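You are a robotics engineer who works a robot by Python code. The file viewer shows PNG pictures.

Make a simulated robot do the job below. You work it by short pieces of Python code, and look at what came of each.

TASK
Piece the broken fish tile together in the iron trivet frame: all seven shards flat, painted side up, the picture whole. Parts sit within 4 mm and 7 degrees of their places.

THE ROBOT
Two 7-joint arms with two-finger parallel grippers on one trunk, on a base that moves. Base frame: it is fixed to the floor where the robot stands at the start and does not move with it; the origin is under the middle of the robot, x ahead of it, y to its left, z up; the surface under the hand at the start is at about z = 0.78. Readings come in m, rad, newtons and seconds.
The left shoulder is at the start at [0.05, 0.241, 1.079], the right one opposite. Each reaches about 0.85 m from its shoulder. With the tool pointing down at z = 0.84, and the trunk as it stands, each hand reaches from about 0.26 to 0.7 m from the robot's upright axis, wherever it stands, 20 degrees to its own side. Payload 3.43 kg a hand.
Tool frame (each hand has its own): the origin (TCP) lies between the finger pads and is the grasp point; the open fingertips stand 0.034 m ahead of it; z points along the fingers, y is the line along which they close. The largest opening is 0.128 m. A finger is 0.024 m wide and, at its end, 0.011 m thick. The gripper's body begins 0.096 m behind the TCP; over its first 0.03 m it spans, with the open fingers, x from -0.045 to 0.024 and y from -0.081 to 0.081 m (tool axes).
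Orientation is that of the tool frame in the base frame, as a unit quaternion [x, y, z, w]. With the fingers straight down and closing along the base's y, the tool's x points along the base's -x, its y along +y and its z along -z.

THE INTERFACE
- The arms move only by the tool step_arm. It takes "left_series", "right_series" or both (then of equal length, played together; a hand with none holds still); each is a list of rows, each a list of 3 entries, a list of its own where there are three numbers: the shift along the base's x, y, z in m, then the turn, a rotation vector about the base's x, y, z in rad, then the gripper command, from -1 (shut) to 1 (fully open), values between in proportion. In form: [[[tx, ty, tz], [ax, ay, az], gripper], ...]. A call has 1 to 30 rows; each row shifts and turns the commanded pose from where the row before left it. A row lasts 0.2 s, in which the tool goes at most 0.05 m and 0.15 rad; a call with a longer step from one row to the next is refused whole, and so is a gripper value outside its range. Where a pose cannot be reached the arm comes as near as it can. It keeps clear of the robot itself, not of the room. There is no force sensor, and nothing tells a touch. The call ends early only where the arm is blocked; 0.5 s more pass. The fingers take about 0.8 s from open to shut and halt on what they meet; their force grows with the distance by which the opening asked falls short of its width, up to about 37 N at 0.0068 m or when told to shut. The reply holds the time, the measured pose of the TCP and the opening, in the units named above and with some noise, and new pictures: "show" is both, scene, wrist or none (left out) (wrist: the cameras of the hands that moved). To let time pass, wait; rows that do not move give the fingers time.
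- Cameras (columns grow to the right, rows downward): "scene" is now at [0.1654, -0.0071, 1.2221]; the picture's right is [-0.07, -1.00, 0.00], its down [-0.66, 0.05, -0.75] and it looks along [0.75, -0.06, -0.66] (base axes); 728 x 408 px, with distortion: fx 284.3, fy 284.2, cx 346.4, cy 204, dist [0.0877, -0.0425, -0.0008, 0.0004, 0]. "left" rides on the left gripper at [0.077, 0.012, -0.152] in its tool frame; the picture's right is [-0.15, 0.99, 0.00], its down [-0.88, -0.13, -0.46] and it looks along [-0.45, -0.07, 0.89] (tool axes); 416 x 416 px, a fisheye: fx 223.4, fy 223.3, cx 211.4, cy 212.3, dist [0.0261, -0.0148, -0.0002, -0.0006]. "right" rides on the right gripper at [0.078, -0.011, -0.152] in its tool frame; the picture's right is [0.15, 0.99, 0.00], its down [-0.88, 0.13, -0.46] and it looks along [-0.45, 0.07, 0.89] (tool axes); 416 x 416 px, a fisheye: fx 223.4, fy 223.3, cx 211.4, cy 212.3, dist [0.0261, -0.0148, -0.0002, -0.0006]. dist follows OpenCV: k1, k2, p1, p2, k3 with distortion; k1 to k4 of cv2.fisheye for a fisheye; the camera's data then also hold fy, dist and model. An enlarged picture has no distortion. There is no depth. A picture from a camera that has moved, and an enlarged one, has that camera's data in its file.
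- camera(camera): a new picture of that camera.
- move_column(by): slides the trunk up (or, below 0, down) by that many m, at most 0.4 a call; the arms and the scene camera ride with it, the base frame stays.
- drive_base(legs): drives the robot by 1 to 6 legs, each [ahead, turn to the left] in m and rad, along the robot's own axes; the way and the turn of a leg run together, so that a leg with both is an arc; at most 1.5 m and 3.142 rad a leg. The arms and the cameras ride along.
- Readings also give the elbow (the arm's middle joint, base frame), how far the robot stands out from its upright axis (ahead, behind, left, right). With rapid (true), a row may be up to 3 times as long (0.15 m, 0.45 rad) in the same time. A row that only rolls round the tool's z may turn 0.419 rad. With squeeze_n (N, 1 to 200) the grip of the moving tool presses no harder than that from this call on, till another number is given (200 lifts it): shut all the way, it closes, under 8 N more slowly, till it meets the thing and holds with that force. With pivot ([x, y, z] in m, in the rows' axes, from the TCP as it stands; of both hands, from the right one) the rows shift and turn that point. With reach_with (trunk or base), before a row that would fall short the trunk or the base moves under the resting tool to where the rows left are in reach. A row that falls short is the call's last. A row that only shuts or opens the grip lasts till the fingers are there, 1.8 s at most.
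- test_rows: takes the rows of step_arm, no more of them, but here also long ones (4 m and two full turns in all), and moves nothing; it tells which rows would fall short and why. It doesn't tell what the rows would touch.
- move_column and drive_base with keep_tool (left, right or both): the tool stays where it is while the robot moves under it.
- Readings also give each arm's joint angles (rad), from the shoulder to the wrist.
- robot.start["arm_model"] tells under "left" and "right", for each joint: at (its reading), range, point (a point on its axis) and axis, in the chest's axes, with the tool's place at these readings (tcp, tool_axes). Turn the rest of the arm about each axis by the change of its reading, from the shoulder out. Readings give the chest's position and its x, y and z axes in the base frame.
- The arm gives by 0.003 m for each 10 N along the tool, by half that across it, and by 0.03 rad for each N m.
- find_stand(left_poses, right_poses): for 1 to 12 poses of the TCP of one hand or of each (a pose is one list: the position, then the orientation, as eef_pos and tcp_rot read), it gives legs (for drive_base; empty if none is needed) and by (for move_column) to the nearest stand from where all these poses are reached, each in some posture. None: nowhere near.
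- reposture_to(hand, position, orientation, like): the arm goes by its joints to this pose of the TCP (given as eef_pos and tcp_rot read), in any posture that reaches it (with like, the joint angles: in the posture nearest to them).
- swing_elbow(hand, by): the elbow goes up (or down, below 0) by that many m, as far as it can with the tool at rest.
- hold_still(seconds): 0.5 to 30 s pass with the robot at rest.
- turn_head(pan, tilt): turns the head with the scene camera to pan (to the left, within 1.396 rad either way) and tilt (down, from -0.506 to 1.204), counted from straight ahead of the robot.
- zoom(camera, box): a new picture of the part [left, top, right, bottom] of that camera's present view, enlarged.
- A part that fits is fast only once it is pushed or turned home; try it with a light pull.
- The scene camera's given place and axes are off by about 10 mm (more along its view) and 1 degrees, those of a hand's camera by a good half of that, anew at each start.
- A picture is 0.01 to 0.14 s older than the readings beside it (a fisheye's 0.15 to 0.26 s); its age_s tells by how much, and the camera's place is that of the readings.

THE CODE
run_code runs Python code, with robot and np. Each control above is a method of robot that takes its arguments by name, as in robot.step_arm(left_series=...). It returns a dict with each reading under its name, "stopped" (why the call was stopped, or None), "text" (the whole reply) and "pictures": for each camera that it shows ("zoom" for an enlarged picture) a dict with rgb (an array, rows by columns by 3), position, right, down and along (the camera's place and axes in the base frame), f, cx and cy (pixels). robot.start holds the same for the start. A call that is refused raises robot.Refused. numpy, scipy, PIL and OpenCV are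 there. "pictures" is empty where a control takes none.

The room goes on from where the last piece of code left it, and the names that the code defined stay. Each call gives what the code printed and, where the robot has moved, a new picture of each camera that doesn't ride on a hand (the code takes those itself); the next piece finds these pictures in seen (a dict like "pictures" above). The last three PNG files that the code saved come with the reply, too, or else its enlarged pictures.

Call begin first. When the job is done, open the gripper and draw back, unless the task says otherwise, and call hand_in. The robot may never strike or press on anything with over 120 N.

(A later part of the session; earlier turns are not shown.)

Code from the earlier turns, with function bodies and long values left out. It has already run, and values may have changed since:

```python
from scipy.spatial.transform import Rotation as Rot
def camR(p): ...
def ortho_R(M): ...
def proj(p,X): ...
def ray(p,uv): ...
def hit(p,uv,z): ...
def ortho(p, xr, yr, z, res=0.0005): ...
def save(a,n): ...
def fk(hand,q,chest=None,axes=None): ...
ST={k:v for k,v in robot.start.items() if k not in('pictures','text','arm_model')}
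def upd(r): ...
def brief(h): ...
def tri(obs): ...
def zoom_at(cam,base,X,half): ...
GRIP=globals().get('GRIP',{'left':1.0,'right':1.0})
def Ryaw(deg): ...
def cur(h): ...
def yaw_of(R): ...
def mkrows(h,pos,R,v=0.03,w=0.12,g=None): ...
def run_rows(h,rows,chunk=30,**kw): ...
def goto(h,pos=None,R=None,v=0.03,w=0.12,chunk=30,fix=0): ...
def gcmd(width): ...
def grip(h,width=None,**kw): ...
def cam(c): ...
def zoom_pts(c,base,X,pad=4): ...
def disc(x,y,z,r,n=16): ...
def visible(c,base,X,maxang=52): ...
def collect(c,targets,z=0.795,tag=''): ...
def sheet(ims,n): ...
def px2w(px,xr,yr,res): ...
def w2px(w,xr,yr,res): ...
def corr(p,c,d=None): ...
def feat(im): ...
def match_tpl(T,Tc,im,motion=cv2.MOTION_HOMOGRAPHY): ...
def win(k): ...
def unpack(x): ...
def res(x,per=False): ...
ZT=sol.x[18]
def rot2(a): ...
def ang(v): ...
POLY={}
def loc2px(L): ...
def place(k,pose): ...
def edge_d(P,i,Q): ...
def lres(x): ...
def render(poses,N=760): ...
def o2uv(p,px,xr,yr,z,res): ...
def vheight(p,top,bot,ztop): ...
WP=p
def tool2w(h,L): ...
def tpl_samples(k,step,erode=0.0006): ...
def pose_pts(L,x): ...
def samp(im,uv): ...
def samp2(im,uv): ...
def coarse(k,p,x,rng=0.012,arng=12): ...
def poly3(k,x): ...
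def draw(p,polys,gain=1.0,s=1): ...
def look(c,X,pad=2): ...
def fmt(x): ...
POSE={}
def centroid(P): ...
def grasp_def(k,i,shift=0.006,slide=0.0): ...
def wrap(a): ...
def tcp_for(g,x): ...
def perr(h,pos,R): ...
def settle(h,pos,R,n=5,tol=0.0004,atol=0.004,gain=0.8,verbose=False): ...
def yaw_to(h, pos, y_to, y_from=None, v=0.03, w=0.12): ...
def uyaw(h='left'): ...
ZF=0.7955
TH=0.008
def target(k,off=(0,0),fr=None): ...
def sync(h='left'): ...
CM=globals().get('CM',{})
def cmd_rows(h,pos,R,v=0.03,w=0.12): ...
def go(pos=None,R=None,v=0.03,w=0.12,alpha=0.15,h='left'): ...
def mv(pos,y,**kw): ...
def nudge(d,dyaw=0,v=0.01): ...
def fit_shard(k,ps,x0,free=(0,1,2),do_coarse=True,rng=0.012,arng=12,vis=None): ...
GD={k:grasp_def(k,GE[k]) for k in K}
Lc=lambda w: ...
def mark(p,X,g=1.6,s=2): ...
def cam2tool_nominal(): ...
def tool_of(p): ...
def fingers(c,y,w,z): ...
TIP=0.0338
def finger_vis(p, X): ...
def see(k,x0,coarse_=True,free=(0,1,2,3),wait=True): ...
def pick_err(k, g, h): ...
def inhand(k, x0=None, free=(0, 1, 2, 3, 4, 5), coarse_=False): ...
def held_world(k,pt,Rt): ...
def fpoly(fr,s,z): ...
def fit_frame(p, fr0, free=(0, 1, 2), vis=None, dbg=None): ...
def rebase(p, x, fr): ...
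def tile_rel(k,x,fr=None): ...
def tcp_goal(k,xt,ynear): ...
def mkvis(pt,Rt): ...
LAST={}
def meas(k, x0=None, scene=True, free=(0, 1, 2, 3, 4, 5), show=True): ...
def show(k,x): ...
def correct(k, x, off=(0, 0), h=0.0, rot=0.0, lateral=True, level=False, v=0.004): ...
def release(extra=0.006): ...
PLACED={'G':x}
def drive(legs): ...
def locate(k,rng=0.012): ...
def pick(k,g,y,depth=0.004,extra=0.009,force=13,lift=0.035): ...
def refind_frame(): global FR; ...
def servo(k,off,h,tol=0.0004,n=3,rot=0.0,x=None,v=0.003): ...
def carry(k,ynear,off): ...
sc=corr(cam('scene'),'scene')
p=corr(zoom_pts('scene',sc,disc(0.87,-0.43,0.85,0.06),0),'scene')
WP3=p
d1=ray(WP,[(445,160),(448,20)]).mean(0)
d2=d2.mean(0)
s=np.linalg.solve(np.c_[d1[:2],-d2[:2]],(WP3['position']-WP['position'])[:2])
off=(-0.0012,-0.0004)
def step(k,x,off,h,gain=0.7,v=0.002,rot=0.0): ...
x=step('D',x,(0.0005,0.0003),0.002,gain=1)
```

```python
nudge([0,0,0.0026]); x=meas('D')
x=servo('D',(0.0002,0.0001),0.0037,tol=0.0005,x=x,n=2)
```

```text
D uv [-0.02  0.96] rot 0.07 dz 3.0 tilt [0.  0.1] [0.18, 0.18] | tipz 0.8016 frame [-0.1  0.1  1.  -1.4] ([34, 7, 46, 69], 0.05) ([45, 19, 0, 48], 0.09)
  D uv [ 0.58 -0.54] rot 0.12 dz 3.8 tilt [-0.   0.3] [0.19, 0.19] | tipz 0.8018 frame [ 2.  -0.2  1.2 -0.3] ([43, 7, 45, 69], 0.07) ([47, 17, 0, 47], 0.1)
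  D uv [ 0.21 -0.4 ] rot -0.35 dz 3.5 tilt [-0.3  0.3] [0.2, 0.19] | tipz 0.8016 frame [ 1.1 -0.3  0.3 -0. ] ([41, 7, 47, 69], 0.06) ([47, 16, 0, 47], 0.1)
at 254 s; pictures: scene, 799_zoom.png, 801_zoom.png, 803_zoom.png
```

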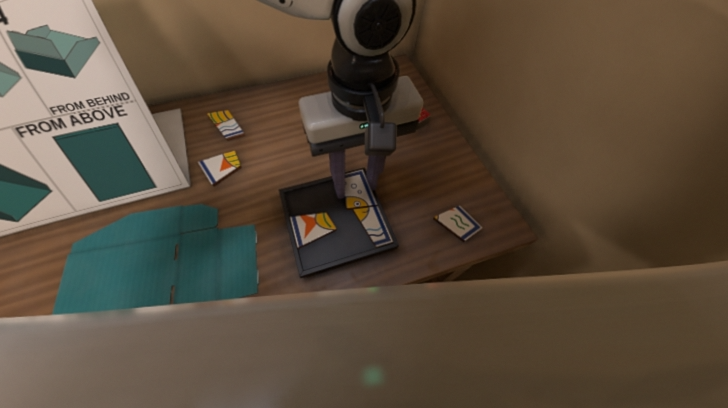

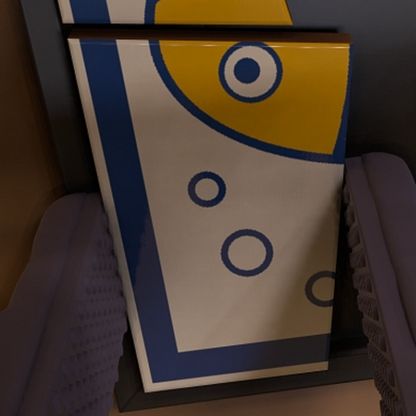

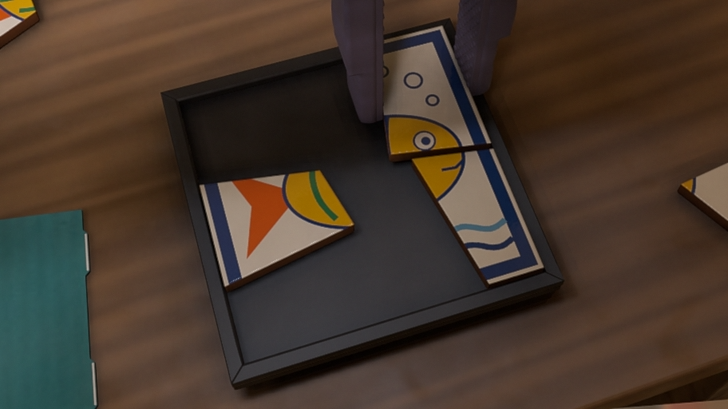

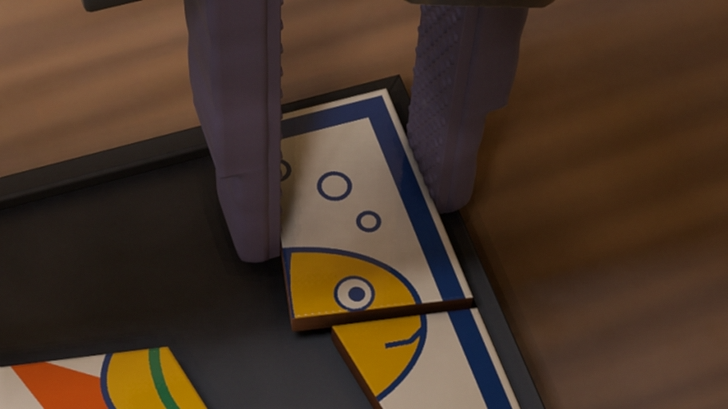

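```python
nudge([0,0,0.0004]); print(release()); nudge([0,0,0.03],v=0.008); x[3]=ZF+TH; PLACED['D']=meas('D',x)
mv((0.56,-0.12,0.9),-10)
for k in 'GCD': PLACED[k]=meas(k,PLACED[k])
show('D',PLACED['D'])
# plan the leaning grasp of E
locate('E')
gE=grasp_def('E',1,shift=0.0); print(gE, POLY['E'], centroid(POLY['E']))
```

```text
0.0476
  D uv [-0.34 -0.33] rot -0.26 dz 0.9 tilt [-0.3  0.6] [0.15, 0.13] | tipz 0.8328 frame [ 2.7 -0.4  0.  -0.5] ([48, 2, 44, 69], 0.07) ([54, 34, 0, 50], 0.12)
  G uv [-0.38 -0.61] rot -0.26 dz 0.2 tilt [-0.6 -0.1] [0.27, 0.05] | tipz 0.8659 frame [ 1.  -1.3  0.6  0.2] ([26, 18, 64, 66], 0.06) ([69, 24, 0, 42], 0.1)
  C uv [ 0.49 -0.54] rot -0.19 dz -0.3 tilt [1.1 0.2] [0.12, 0.18] | tipz 0.8659 frame [ 0.9 -1.2  0.3  0.2] ([28, 18, 67, 67], 0.07) ([69, 26, 0, 43], 0.11)
  D uv [-0.35 -0.31] rot -0.17 dz 0.5 tilt [-0.   0.3] [0.17, 0.13] | tipz 0.8657 frame [ 0.9 -1.2  0.4  0.3] ([29, 18, 66, 68], 0.07) ([69, 26, 0, 42], 0.11)
  locate E x 0.7739 y -0.3081 th 56.57 z 0.7881 tilt 0.0 0.0 [0.39] moved [ -5.7  11.9 327.4]
Traceback (most recent call last):
  File "code46", line 7, in <module>
    locate('E')
    ~~~~~~^^^^^
RuntimeError: not found
at 259 s; pictures: scene, t.png, t2.png, bad.png
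```

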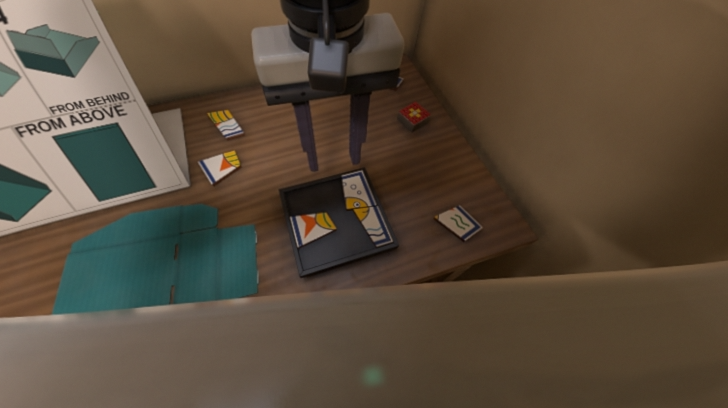

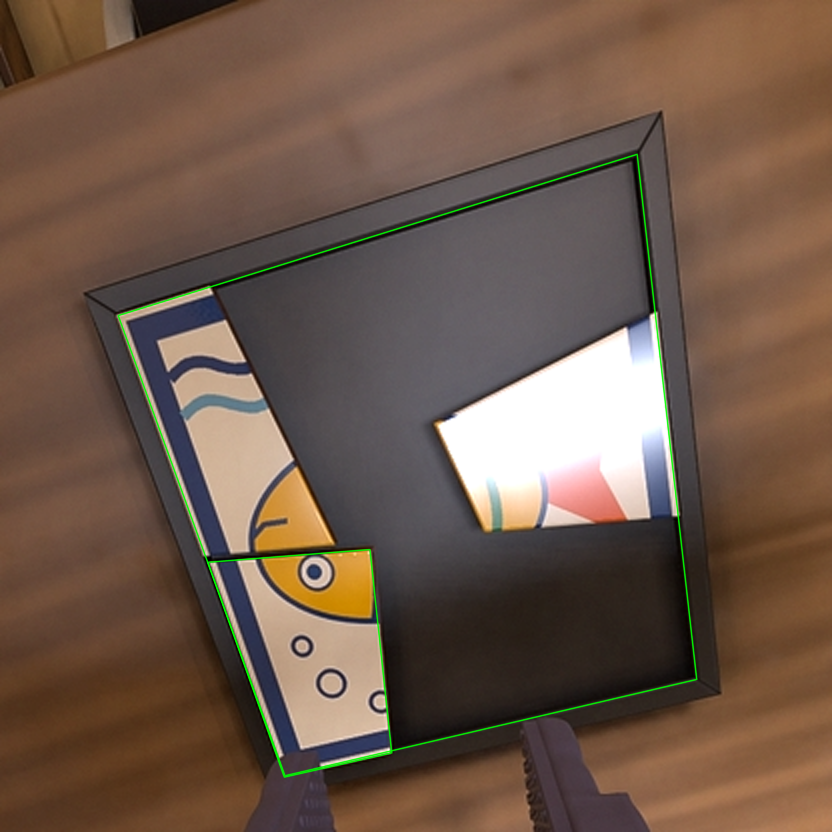

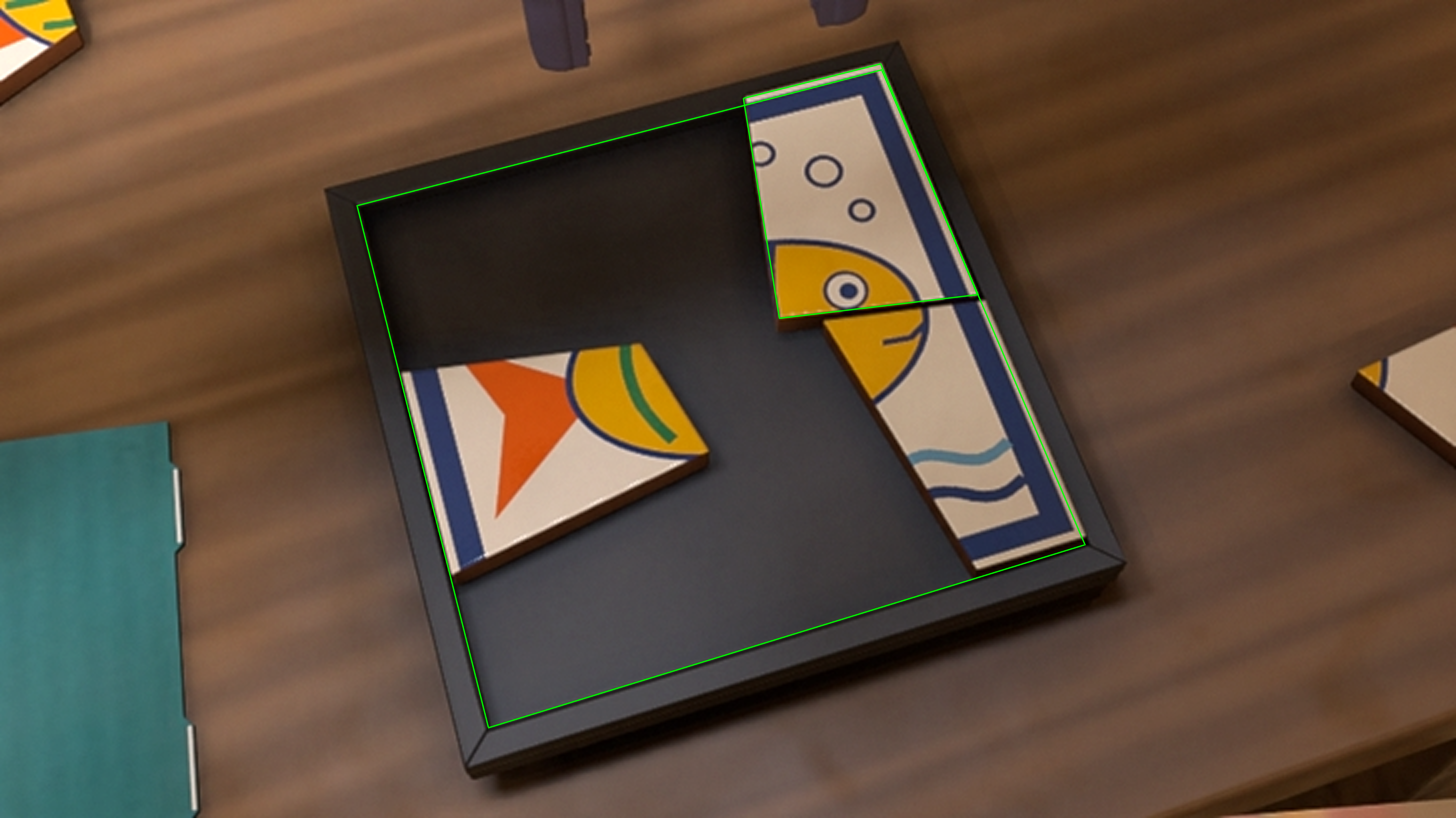

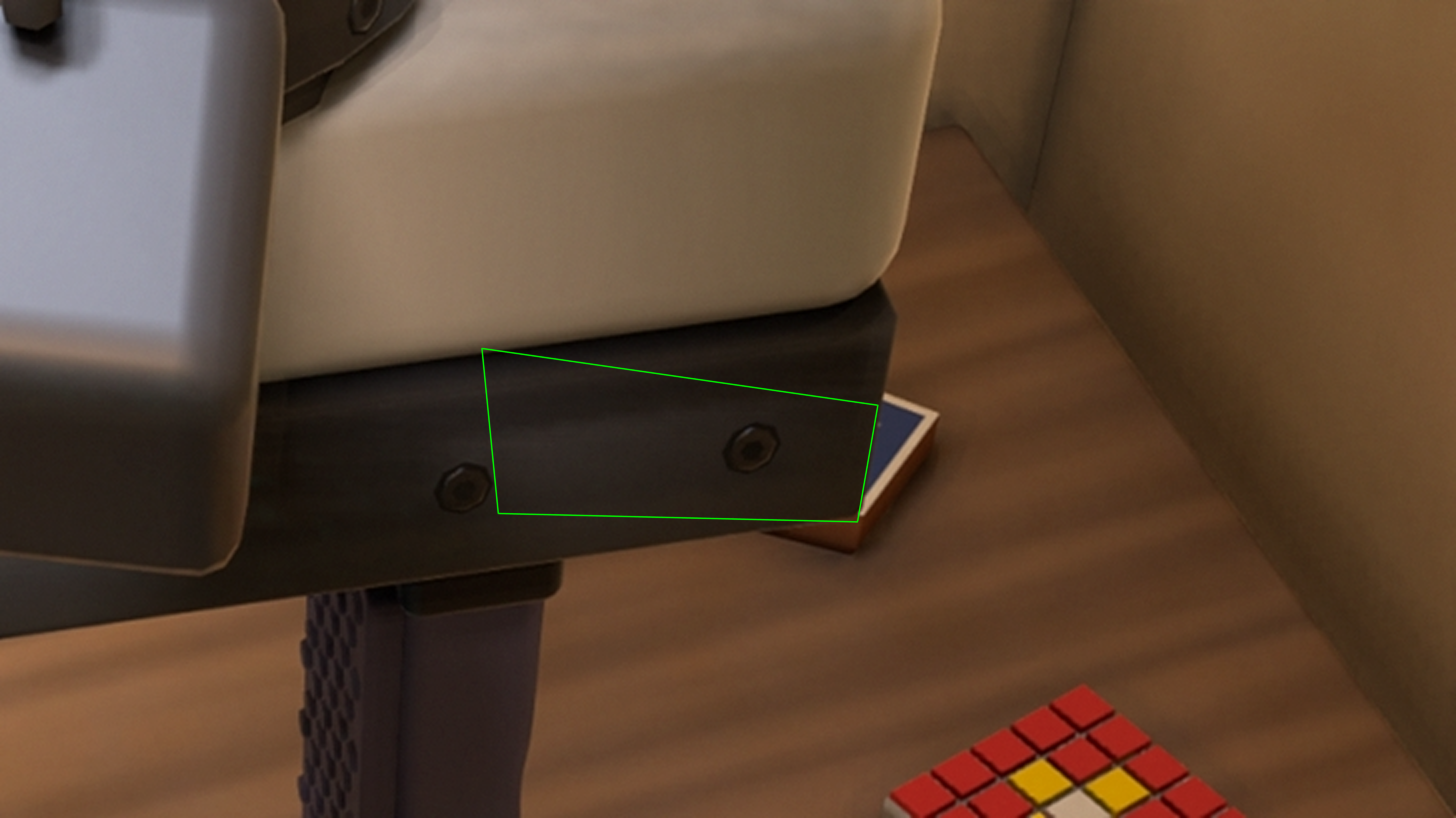

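```python
def hand_pts(w):
    P=[]
    for sy in(-1,1):
        for x_ in(-0.013,0.013): P+=[(x_,sy*(w/2+0.012),TIP),(x_,sy*(w/2+0.022),-0.02),(x_,sy*(w/2+0.022),-0.096)]
        for x_ in(-0.026,0.026): P+=[(x_,sy*0.083,-0.096),(x_*1.2,sy*0.085,-0.17)]
        P+=[(-0.055,sy*0.03,-0.1),(0.115,sy*0.03+0.012,-0.14),(0.115,sy*0.03+0.012,-0.2),(0.06,sy*0.03,-0.135),(0,sy*0.055,-0.24),(sy*0.055,0,-0.24),(sy*0.05,0,-0.29)]
    return np.array(P)
def clear(pos,R,w):
    X=hand_pts(w)@R.T+pos
    back=(0.848+0.051*(X[:,1]+0.426)-X[:,0]).min(); right=(X[:,1]-(-0.425+0.051*(0.85-X[:,0]))).min()
    # card: plane leaning back, y>0.09
    dy=np.maximum(0.09-X[:,1],0); dn=np.maximum((0.655+0.65*(X[:,2]-0.78)-X[:,0])*0.84,0); dz=np.maximum(X[:,2]-1.05,0)
    return dict(back=round(back,3),right=round(right,3),card=round(np.sqrt(dy**2+dn**2+dz**2).min(),3),low=round(X[:,2].min()-0.78,4))
mv((0.56,-0.05,0.95),-100); locate('E')
def lean_pose(x,lean,vc=0.022,low=0.0025):
    P=POLY['E']; a,b_=P[1],P[2]; t=(b_-a)/np.linalg.norm(b_-a); n=np.array([t[1],-t[0]])   # t up the left edge, n into the shard
    def wd(s): u=(s-(P[3]-a)@t)/((P[0]-P[3])@t); return (P[3]+u*(P[0]-P[3])-a)@n
    W=wd(vc-0.008); cl=a+t*vc+n*W/2; Rw=rot2(x[2]); cw=x[:2]+Rw@cl; tw=np.r_[Rw@t,0]
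    l=np.radians(lean); z=-tw*np.sin(l)+np.array([0,0,-np.cos(l)]); xx=-tw*np.cos(l)+np.array([0,0,np.sin(l)]); R=np.c_[xx,np.cross(z,xx),z]
    corner=np.r_[cw,x[3]-TH+low]; return corner-R@[-0.012,0,TIP],R,W
for lean in(28,32,36):
    P,R,W=lean_pose(POSE['E'],lean); print(lean,P,W,clear(P,R,W+0.01),'wrist dist',np.linalg.norm(P-R[:,2]*0.236-fk('left',ST['left_joint angles'],np.array(ST['chest position']),ST['chest axes'])[2][1]),yaw_of(R))
mv((0.62,-0.13,0.92),-225); brief('left')
P,R,W=lean_pose(POSE['E'],32)
r1,_,_=cmd_rows('left',P+[-0.03,0.04,0.06],R); print(len(r1))
print(robot.test_rows(left_series=r1+[[[0.015,-0.02,-0.01],[0,0,0],0.3]]*2+[[[0,0,-0.02],[0,0,0],0.3]]*2)['text'])
```

```text
locate E x 0.7797 y -0.3201 th 37.91 z 0.7881 tilt 0.0 0.0 [0.05] moved [ 0.1 -0.   1.6]
28 [ 0.7751 -0.3123  0.8181] 0.06806865780280813 {'back': np.float64(0.022), 'right': np.float64(0.054), 'card': np.float64(0.265), 'low': np.float64(0.0021)} wrist dist 0.5988697549021909 128.07611573879814
32 [ 0.7736 -0.3104  0.8176] 0.06806865780280813 {'back': np.float64(0.023), 'right': np.float64(0.055), 'card': np.float64(0.256), 'low': np.float64(0.0021)} wrist dist 0.5830912822384537 128.07611573879814
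36 [ 0.7721 -0.3085  0.817 ] 0.06806865780280813 {'back': np.float64(0.023), 'right': np.float64(0.056), 'card': np.float64(0.248), 'low': np.float64(0.002)} wrist dist 0.5682814553837855 128.07611573879814
left pos [0.6191, -0.1297, 0.9194] yaw 135.0 z [-0.004  0.002 -1.   ] w 0.0476 q [1.782, 0.208, -1.593, 1.491, 1.777, -1.609, -2.344] elb [0.6077, 0.1686, 1.1415] out [0.615, 0.28, 0.341, 0.305] base [0.1839, -0.0033, -0.3] chest [0.1871, 0.0008, 1.0775]
7
every row is in reach
at 267 s; pictures: scene, 850_zoom.png
```

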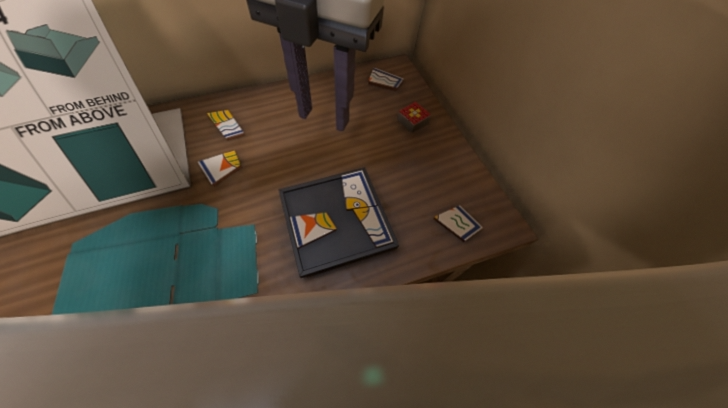

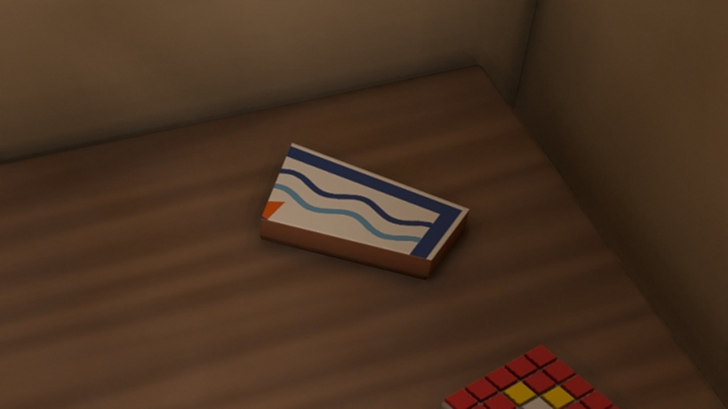

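```python
LEAN=34
P,R,W=lean_pose(POSE['E'],LEAN); GRIP['left']=gcmd(W+0.012)
go(P+[-0.05,0.06,0.07],R,v=0.02,w=0.08); brief('left')
go(P+[-0.01,0.012,0.035],R,v=0.012); go(P+[0,0,0.022],R,v=0.008); brief('left')
def lean_err(h):
    x,p,q=see('E',POSE['E']); pt,Rt=tool_of(p); P,R,W=lean_pose(x,LEAN); d=P+[0,0,h]-pt; rv=Rot.from_matrix(R@Rt.T).as_rotvec()
    print('  see',fmt(x),q,'d',(d*1000).round(1),'rot',np.degrees(rv).round(2)); return d,rv,x
d,rv,x=lean_err(0.008)
save(draw(look('left',disc(*x[[0,1,3]],0.075),0),[poly3('E',x)],2,2),'t.png')
upd(robot.turn_head(pan=-0.25,tilt=0.7))
save(draw(look('scene',disc(*x[[0,1,3]],0.11),0),[poly3('E',x)],2,2),'t2.png')
```

```text
left pos [0.7221, -0.2496, 0.8893] yaw 128.0 z [ 0.347 -0.437 -0.83 ] w 0.0798 q [1.637, 0.157, -1.646, 1.398, 1.257, -1.056, -2.4] elb [0.6069, 0.1538, 1.0982] out [0.637, 0.28, 0.329, 0.306] base [0.1839, -0.0033, -0.3] chest [0.1856, 0.0003, 1.0792]
left pos [0.7733, -0.3093, 0.8404] yaw 128.1 z [ 0.347 -0.437 -0.83 ] w 0.0798 q [1.517, -0.117, -1.644, 0.841, 1.33, -0.937, -2.698] elb [0.578, 0.0707, 1.0631] out [0.704, 0.28, 0.297, 0.306] base [0.1839, -0.0033, -0.3] chest [0.1856, 0.0003, 1.0795]
  see x 0.7815 y -0.3187 th 37.88 z 0.7882 tilt 0.0 0.0 [0.1] d [  1.4   0.5 -15.6] rot [-0.15  0.22 -0.15]
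at 274 s; pictures: scene, t.png, t2.png
```

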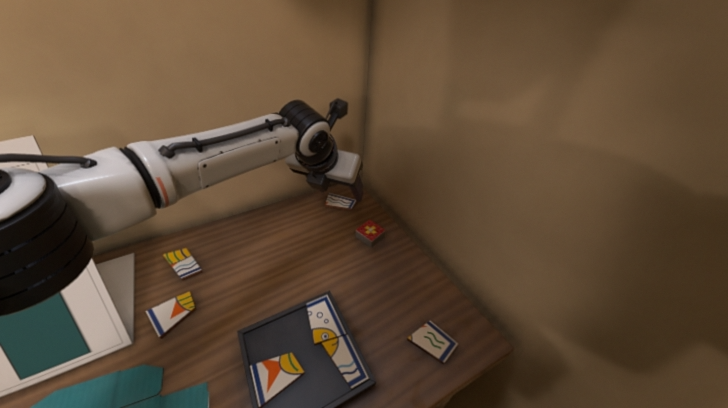

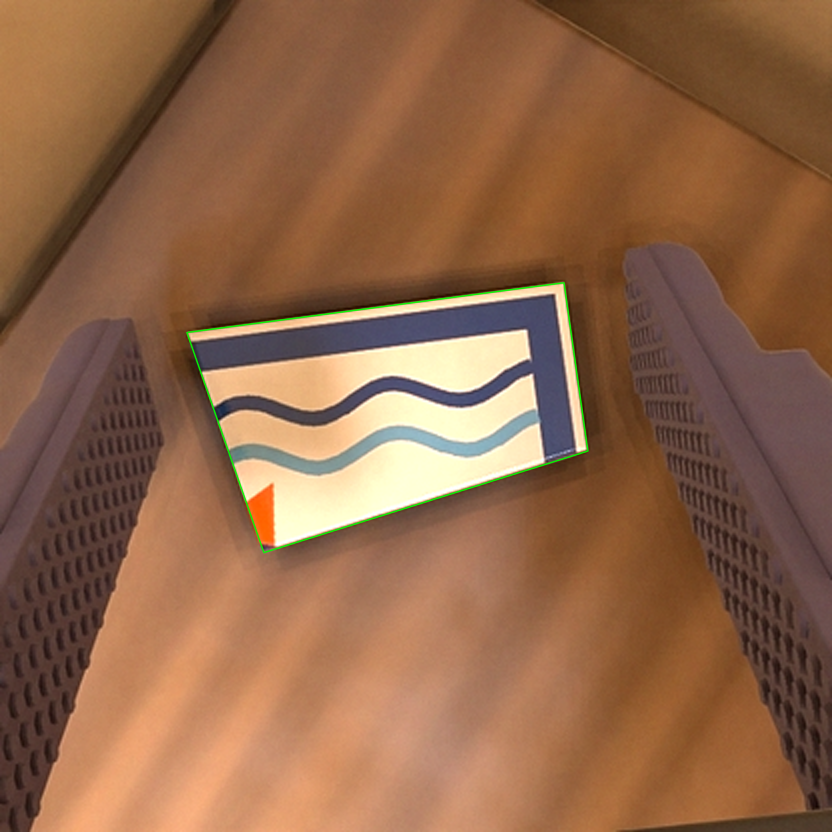

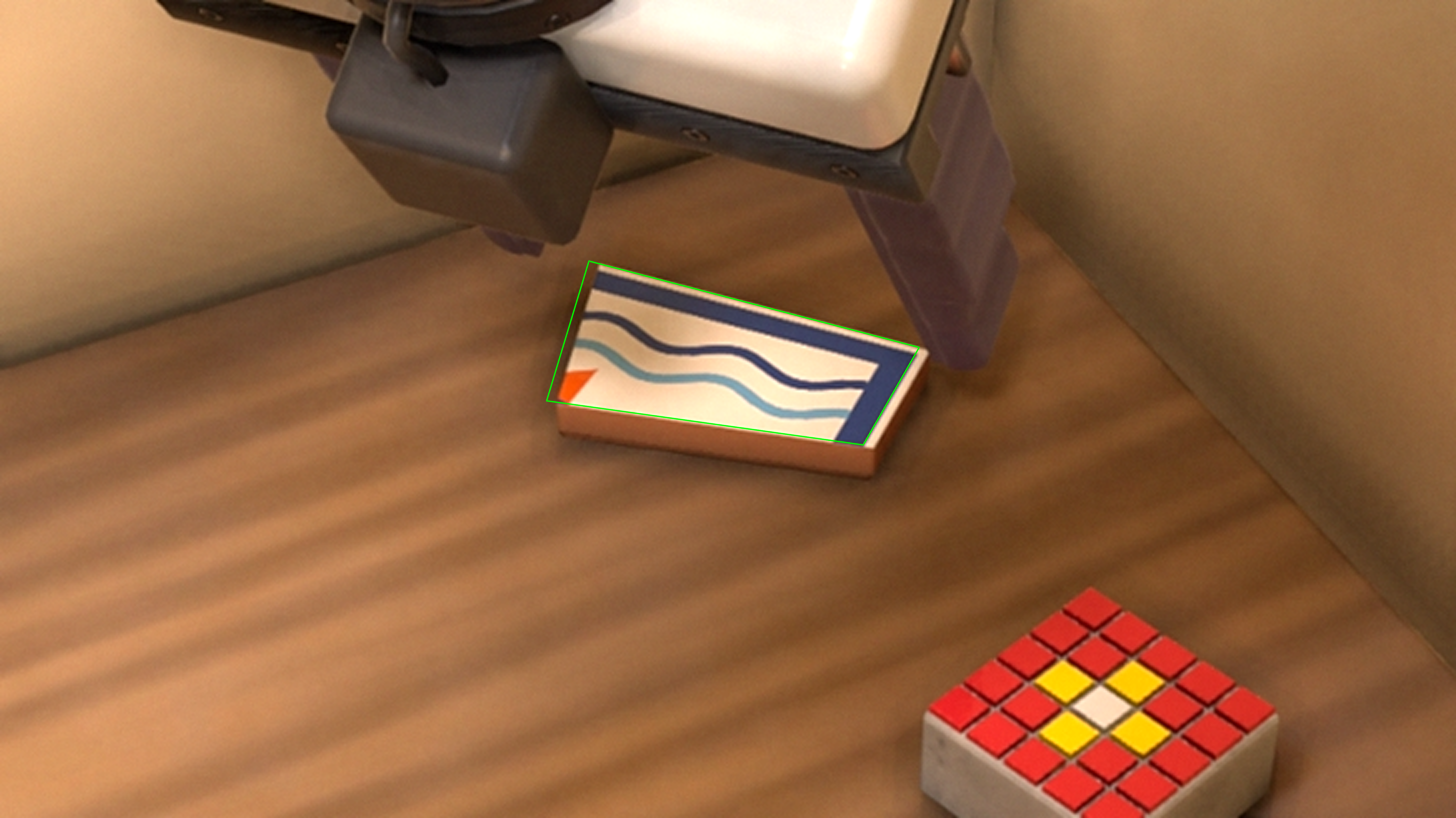

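```python
def nud3(d,rv,v=0.004): return go(CM['left'][0]+d,Rot.from_rotvec(rv).as_matrix()@CM['left'][1],v=v,alpha=0)
nud3(d,rv*0.5); d,rv,x=lean_err(0.008)
nud3(d+[0,0,-0.008],rv*0); d,rv,x=lean_err(0)
if abs(d[2])>0.0006 or np.abs(d[:2]).max()>0.0015: nud3(d*0.8,rv*0); d,rv,x=lean_err(0)
print(grip('left',None,squeeze_n=13),W)
x,p=inhand('E',x,coarse_=True)
nudge([0,0,0.005],v=0.002); x,p=inhand('E')
save(draw(look('left',disc(*x[[0,1,3]],0.06),0),[poly3('E',x)],2,2),'t.png')
save(draw(look('scene',disc(*x[[0,1,3]],0.08),0),[],2,2),'t2.png')
```

```text
see x 0.7823 y -0.3195 th 37.86 z 0.7878 tilt 0.0 0.0 [0.1] d [ 0.9 -0.   0.5] rot [ 0.23 -0.17 -0.16]
  see x 0.7822 y -0.3185 th 37.84 z 0.7861 tilt 0.0 0.0 [0.11] d [0.2 0.1 0.2] rot [ 0.26 -0.1  -0.16]
0.0 0.06806865780280813
Traceback (most recent call last):
  File "code49", line 7, in <module>
    x,p=inhand('E',x,coarse_=True)
        ~~~~~~^^^^^^^^^^^^^^^^^^^^
  File "code32", line 13, in inhand
    x,p,q=see(k,x0,coarse_,free,False); pt,Rt=tool_of(p)
          ~~~^^^^^^^^^^^^^^^^^^^^^^^^^
RuntimeError: poor fit [0.67] x 0.7761 y -0.3270 th 59.43 z 0.7960 tilt 29.0 34.4
at 283 s; pictures: scene, bad.png
```

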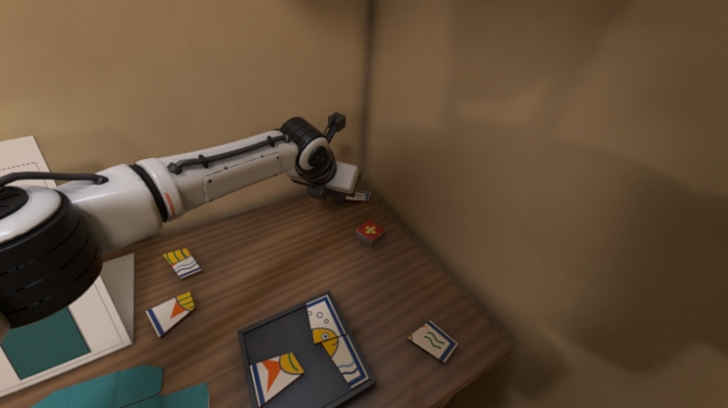

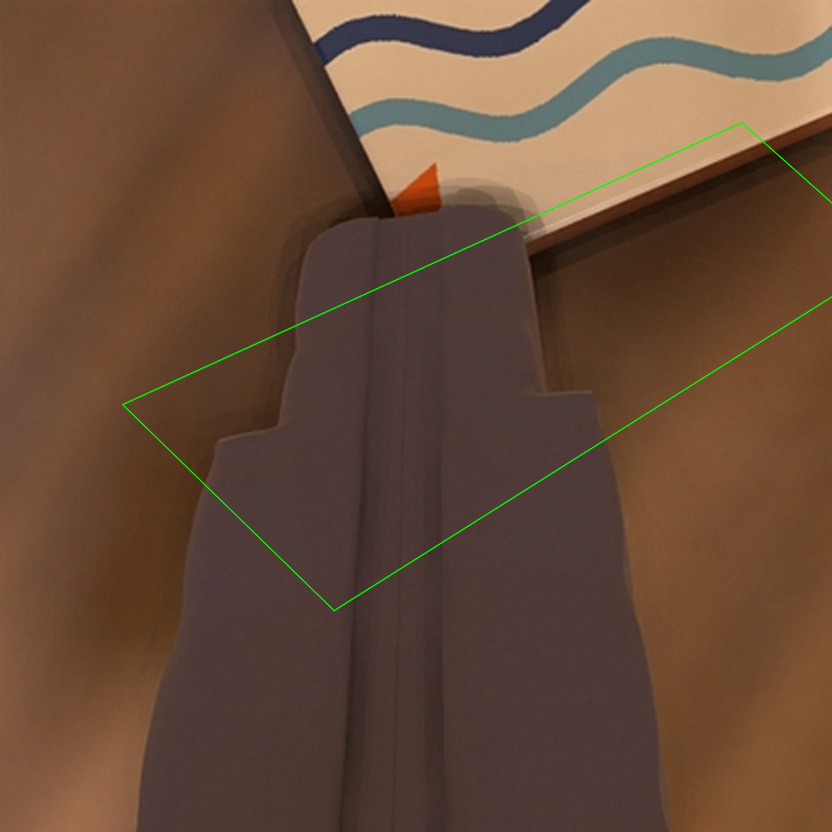

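```python
Rn=CM['left'][1]
go(CM['left'][0]-Rn[:,2]*0.04+[0,0,0.01],Rn,v=0.008,alpha=0)
print(grip('left',0.09)); upd(robot.hold_still(seconds=0.5))
x0=POSE['E']+[0.012,-0.03,0,0,0,0]
p=look('left',disc(x0[0],x0[1],0.79,0.09),0)
x,q=fit_shard('E',p,x0,rng=0.025,arng=24); print(fmt(x),q); print(poly3('E',x))
save(draw(p,[poly3('E',x)],2,2),'t.png')
ps=look('scene',disc(x0[0],x0[1],0.79,0.1),0); xs,q=fit_shard('E',ps,x); print(fmt(xs),q)
save(draw(ps,[poly3('E',x)],2,2),'t2.png')
```

```text
0.09
x 0.7853 y -0.3640 th 43.40 z 0.7881 tilt 0.0 0.0 [0.1]
[[ 0.8261 -0.351   0.7881]
 [ 0.7741 -0.4     0.7881]
 [ 0.7524 -0.3772  0.7881]
 [ 0.7892 -0.3269  0.7881]]
x 0.7826 y -0.3650 th 43.41 z 0.7881 tilt 0.0 0.0 [0.21]
at 286 s; pictures: scene, t.png, t2.png
```

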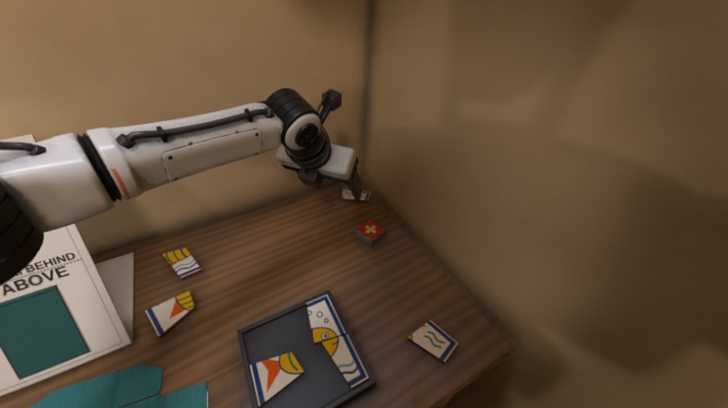

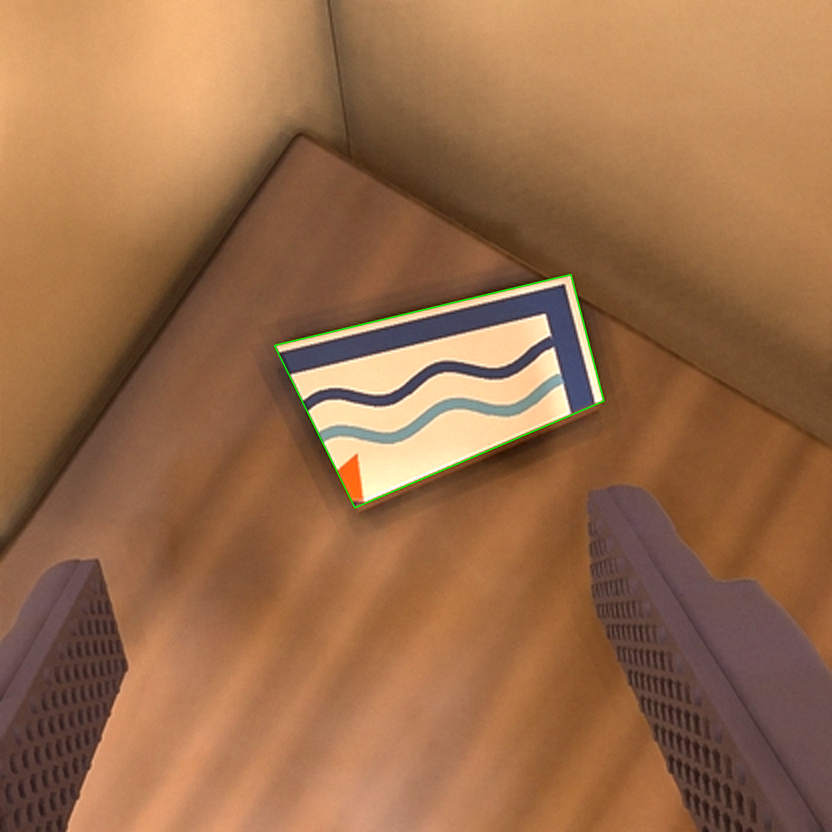

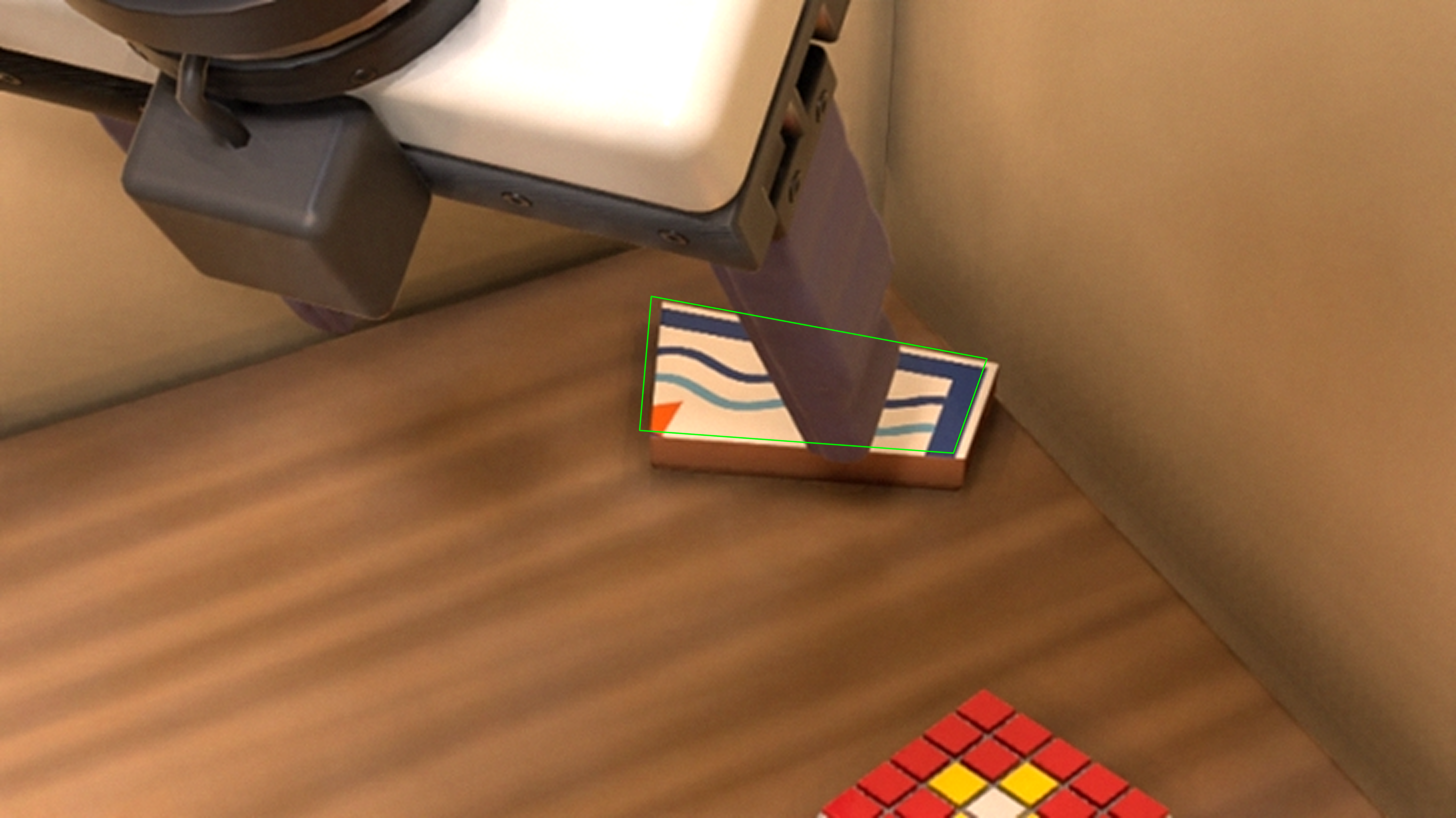

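```python
POSE['E']=xs.copy()
print(grip('left',0.0,squeeze_n=13))
def press_pose(x,lean=46,az=130):
    cw=x[:2]+rot2(x[2])@centroid(POLY['E']); tw=np.array([np.cos(np.radians(az)),np.sin(np.radians(az)),0])
    l=np.radians(lean); z=-tw*np.sin(l)+np.array([0,0,-np.cos(l)]); xx=-tw*np.cos(l)+np.array([0,0,np.sin(l)]); R=np.c_[xx,np.cross(z,xx),z]
    return np.r_[cw,x[3]]-R@[-0.012,0,TIP],R
P,R=press_pose(POSE['E']); print(P,clear(P,R,0.0))
r1,_,_=cmd_rows('left',P+[0,0,0.025],R)
print(robot.test_rows(left_series=r1+[[[0,0,-0.03],[0,0,0],-1]]+[[[-0.01,0.022,0],[0,0,0],-1]]*9)['text'])
go(P+[-0.015,0.02,0.04],R,v=0.01,w=0.06); go(P+[0,0,0.012],R,v=0.008); brief('left')
def press_err(coarse_=False):
    upd(robot.hold_still(seconds=0.5))
    pt,Rt=cur('left'); x0=POSE['E']
    p=look('left',poly3('E',x0),10); x,q=fit_shard('E',p,x0,free=(0,1,2,3),do_coarse=coarse_,vis=finger_vis,rng=0.006,arng=6); pt,Rt=tool_of(p)
    e=pt+Rt@[-0.012,0,TIP]; cw=x[:2]+rot2(x[2])@centroid(POLY['E']); d=np.r_[cw,x[3]]-e
    print('  see',fmt(x),q,'edge->com',(d*1000).round(1),'cmd z %.4f'%(CM['left'][0]+CM['left'][1]@[-0.012,0,TIP])[2]); LAST['p']=p
    return d,x,q
d,x,q=press_err(); save(draw(LAST['p'],[poly3('E',x)],2,2),'t.png')
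save(draw(look('scene',disc(*x[[0,1,3]],0.09),0),[],2,2),'t2.png')
```

```text
0.0002
[ 0.774  -0.3514  0.8202] {'back': np.float64(0.046), 'right': np.float64(0.037), 'card': np.float64(0.276), 'low': np.float64(0.0074)}
every row is in reach
left pos [0.7755, -0.3516, 0.8319] yaw 130.0 z [ 0.464 -0.551 -0.694] w 0.0002 q [1.471, -0.162, -1.716, 0.852, 1.091, -0.721, -2.44] elb [0.5714, 0.0609, 1.0443] out [0.699, 0.28, 0.299, 0.305] base [0.1839, -0.0033, -0.3] chest [0.1871, -0.0002, 1.0788]
  see x 0.7843 y -0.3641 th 43.35 z 0.7879 tilt 0.0 0.0 [0.11] edge->com [  0.8   0.9 -12.3] cmd z 0.8000
at 296 s; pictures: scene, t.png, t2.png
```

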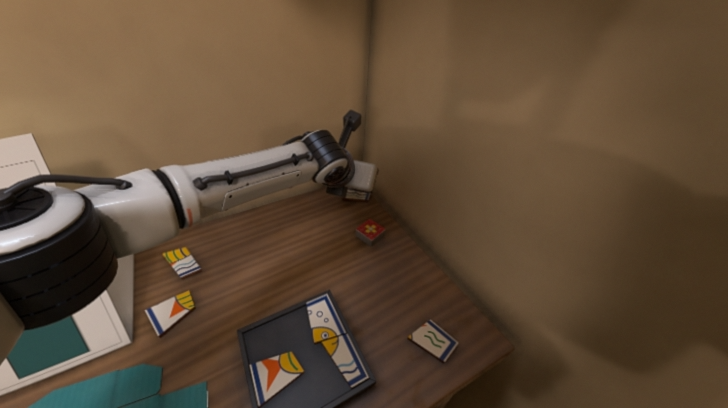

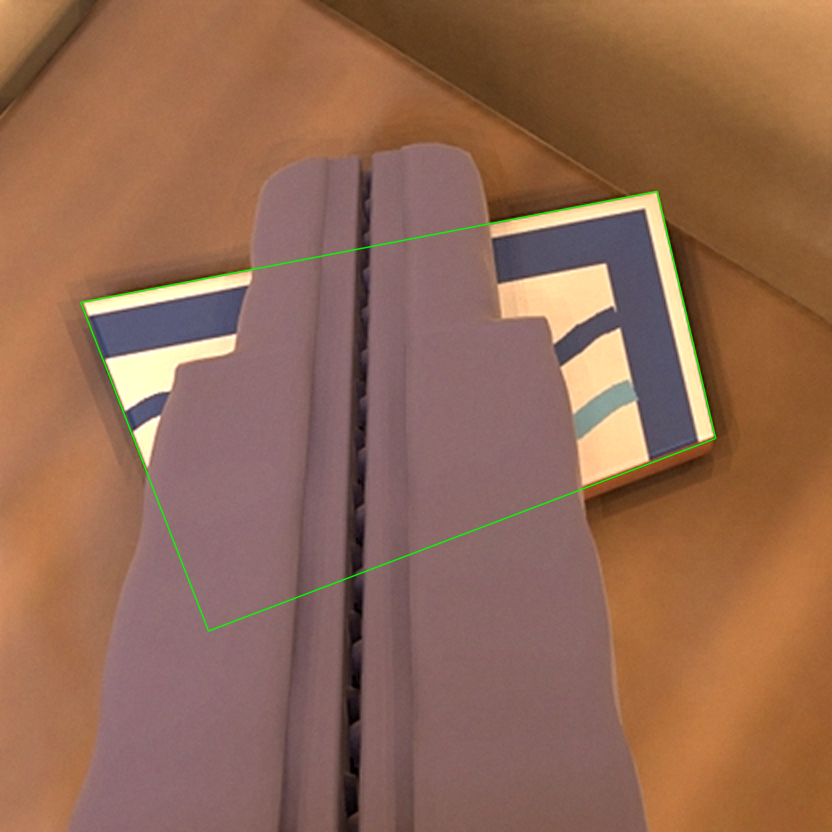

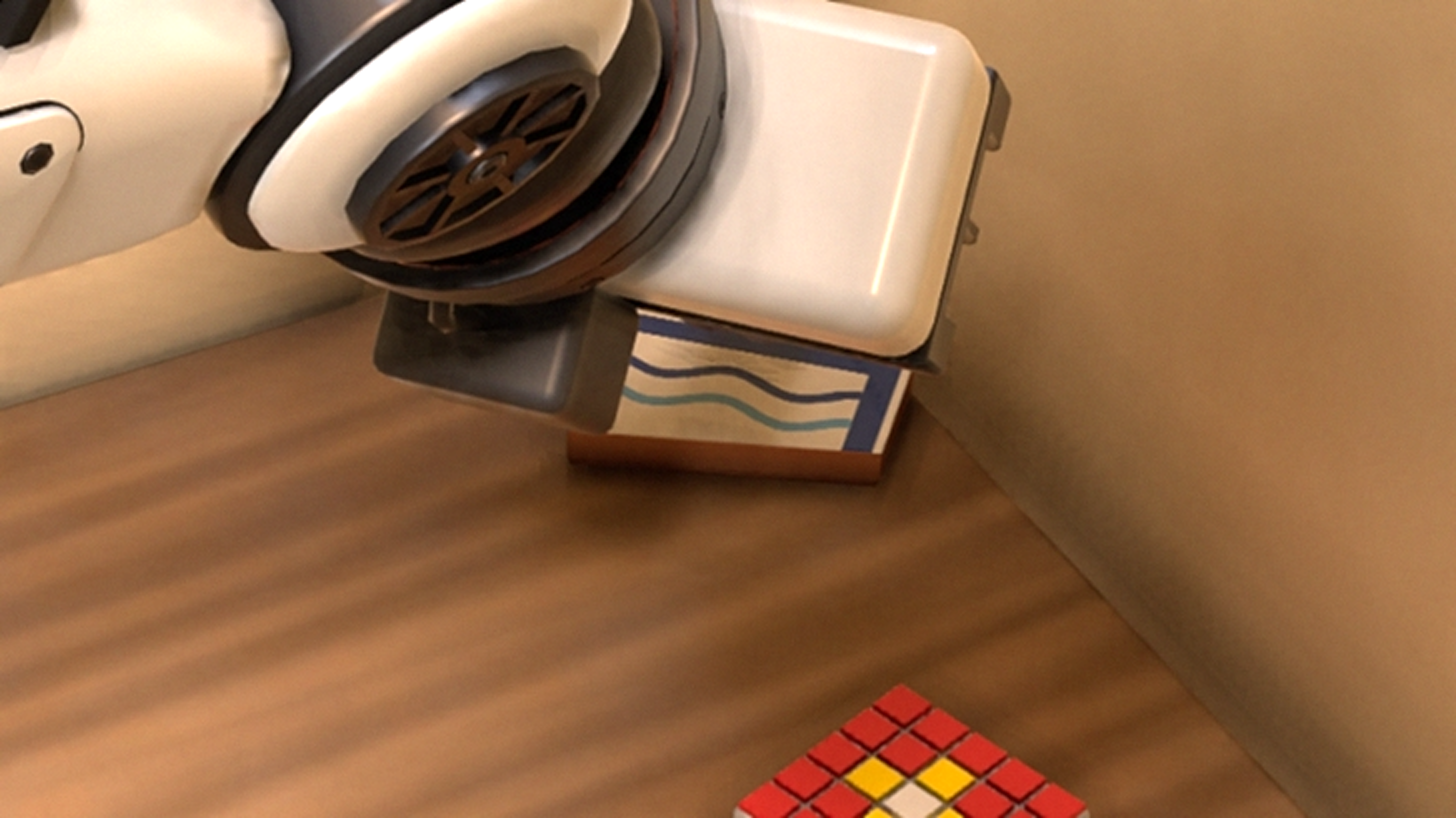

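```python
nudge([d[0]+0.001,d[1]-0.001,-0.009],v=0.003); d,x,q=press_err()
for i in range(4):
    nudge([0,0,-0.0015]); d,x,q=press_err()
nudge([-0.003,0.01,0],v=0.002); POSE['E']=x+[-0.003,0.01,0,0,0,0]; d,x,q=press_err(True); save(draw(LAST['p'],[poly3('E',x)],2,2),'t.png')
```

```text
see x 0.7851 y -0.3651 th 43.41 z 0.7882 tilt 0.0 0.0 [0.11] edge->com [ 0.8  0.6 -3.7] cmd z 0.7910
  see x 0.7838 y -0.3642 th 43.40 z 0.7870 tilt 0.0 0.0 [0.12] edge->com [ 0.9  0.6 -2.4] cmd z 0.7895
  see x 0.7842 y -0.3650 th 43.43 z 0.7878 tilt 0.0 0.0 [0.12] edge->com [ 0.8  0.8 -1.3] cmd z 0.7880
  see x 0.7851 y -0.3652 th 43.46 z 0.7883 tilt 0.0 0.0 [0.12] edge->com [ 0.9  1.  -1.2] cmd z 0.7865
  large error [-1.2 -0.3  4.5] [-0.23 -0.27 -0.04]
  see x 0.7848 y -0.3641 th 43.39 z 0.7873 tilt 0.0 0.0 [0.12] edge->com [ 0.4  1.5 -0.9] cmd z 0.7850
  large error [-0.6 -0.1  4.2] [-0.19 -0.18 -0.06]
  see x 0.7921 y -0.3647 th 41.66 z 0.7749 tilt 0.0 0.0 [0.72] edge->com [ 10.   -9.7 -14.7] cmd z 0.7850
at 303 s; pictures: scene, t.png
```

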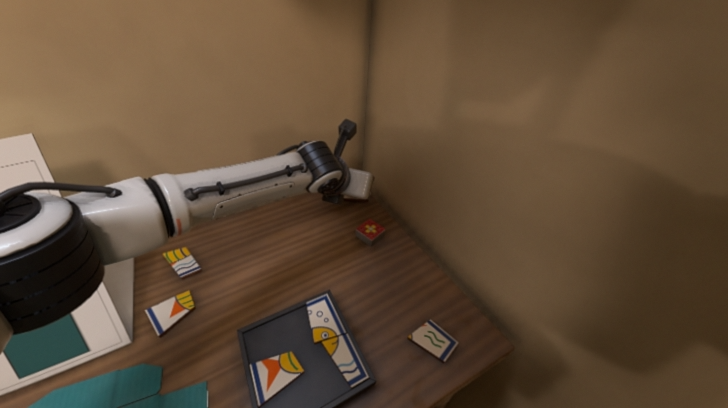

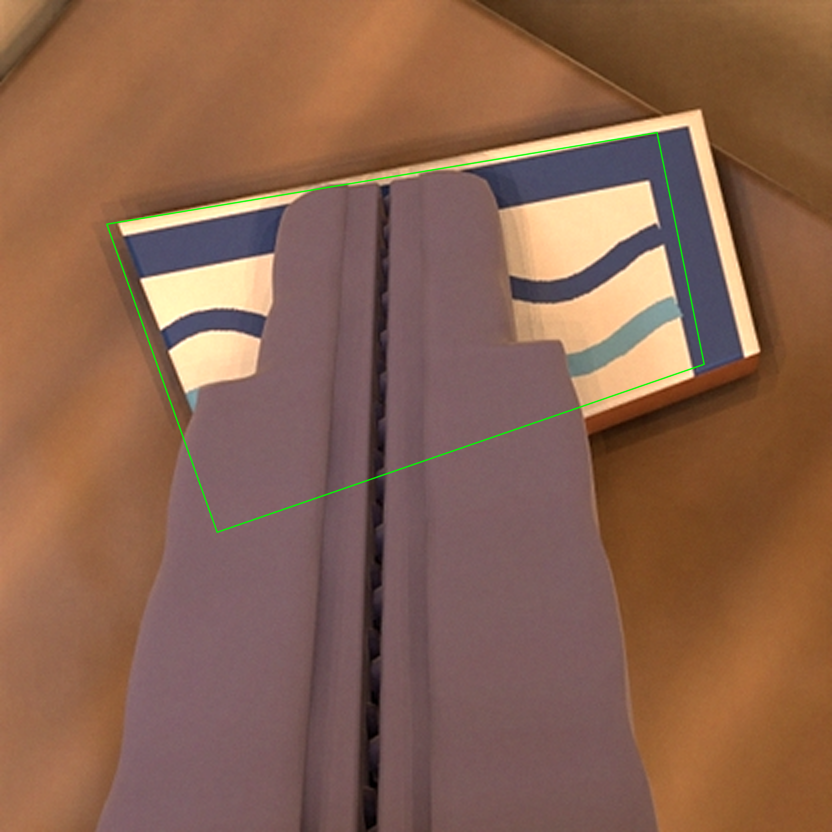

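```python
nudge([0,0,0.018],v=0.004); POSE['E']=np.r_[0.7843,-0.3645,np.radians(43.4),ZT,0,0]
d,x,q=press_err(); POSE['E'][:3]=x[:3]
def leanR(az,lean=46):
    tw=np.array([np.cos(np.radians(az)),np.sin(np.radians(az)),0]); l=np.radians(lean); z=-tw*np.sin(l)+np.array([0,0,-np.cos(l)]); xx=-tw*np.cos(l)+np.array([0,0,np.sin(l)]); return np.c_[xx,np.cross(z,xx),z]
EDGE=np.array([-0.012,0,TIP])
def hook_pt(x,back): return x[:2]+rot2(x[2])@np.array([centroid(POLY['E'])[0],POLY['E'][0,1]-back])
R=leanR(133); hp=hook_pt(x,0.011); P=np.r_[hp,0.783]-R@EDGE; print(hp,clear(P,R,0.0))
r1,_,_=cmd_rows('left',P+[0,0,0.02],R)
print(robot.test_rows(left_series=r1+[[[0,0,-0.02],[0,0,0],-1]])['text'])
```

```text
see x 0.7848 y -0.3637 th 43.36 z 0.7889 tilt 0.0 0.0 [0.11] edge->com [  4.1  -9.2 -14.8] cmd z 0.8030
[ 0.8067 -0.3837] {'back': np.float64(0.023), 'right': np.float64(0.018), 'card': np.float64(0.299), 'low': np.float64(0.0023)}
left hand would fall short: row 2, 3 (row 2: the arm would meet the robot's body; short by 0.004 m and 0.0 rad; the last pose is in reach with the trunk moved by -0.1 m; with reach_with the robot looks for a place from which the rows are in reach)
at 305 s; pictures: scene, 926_zoom.png
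```

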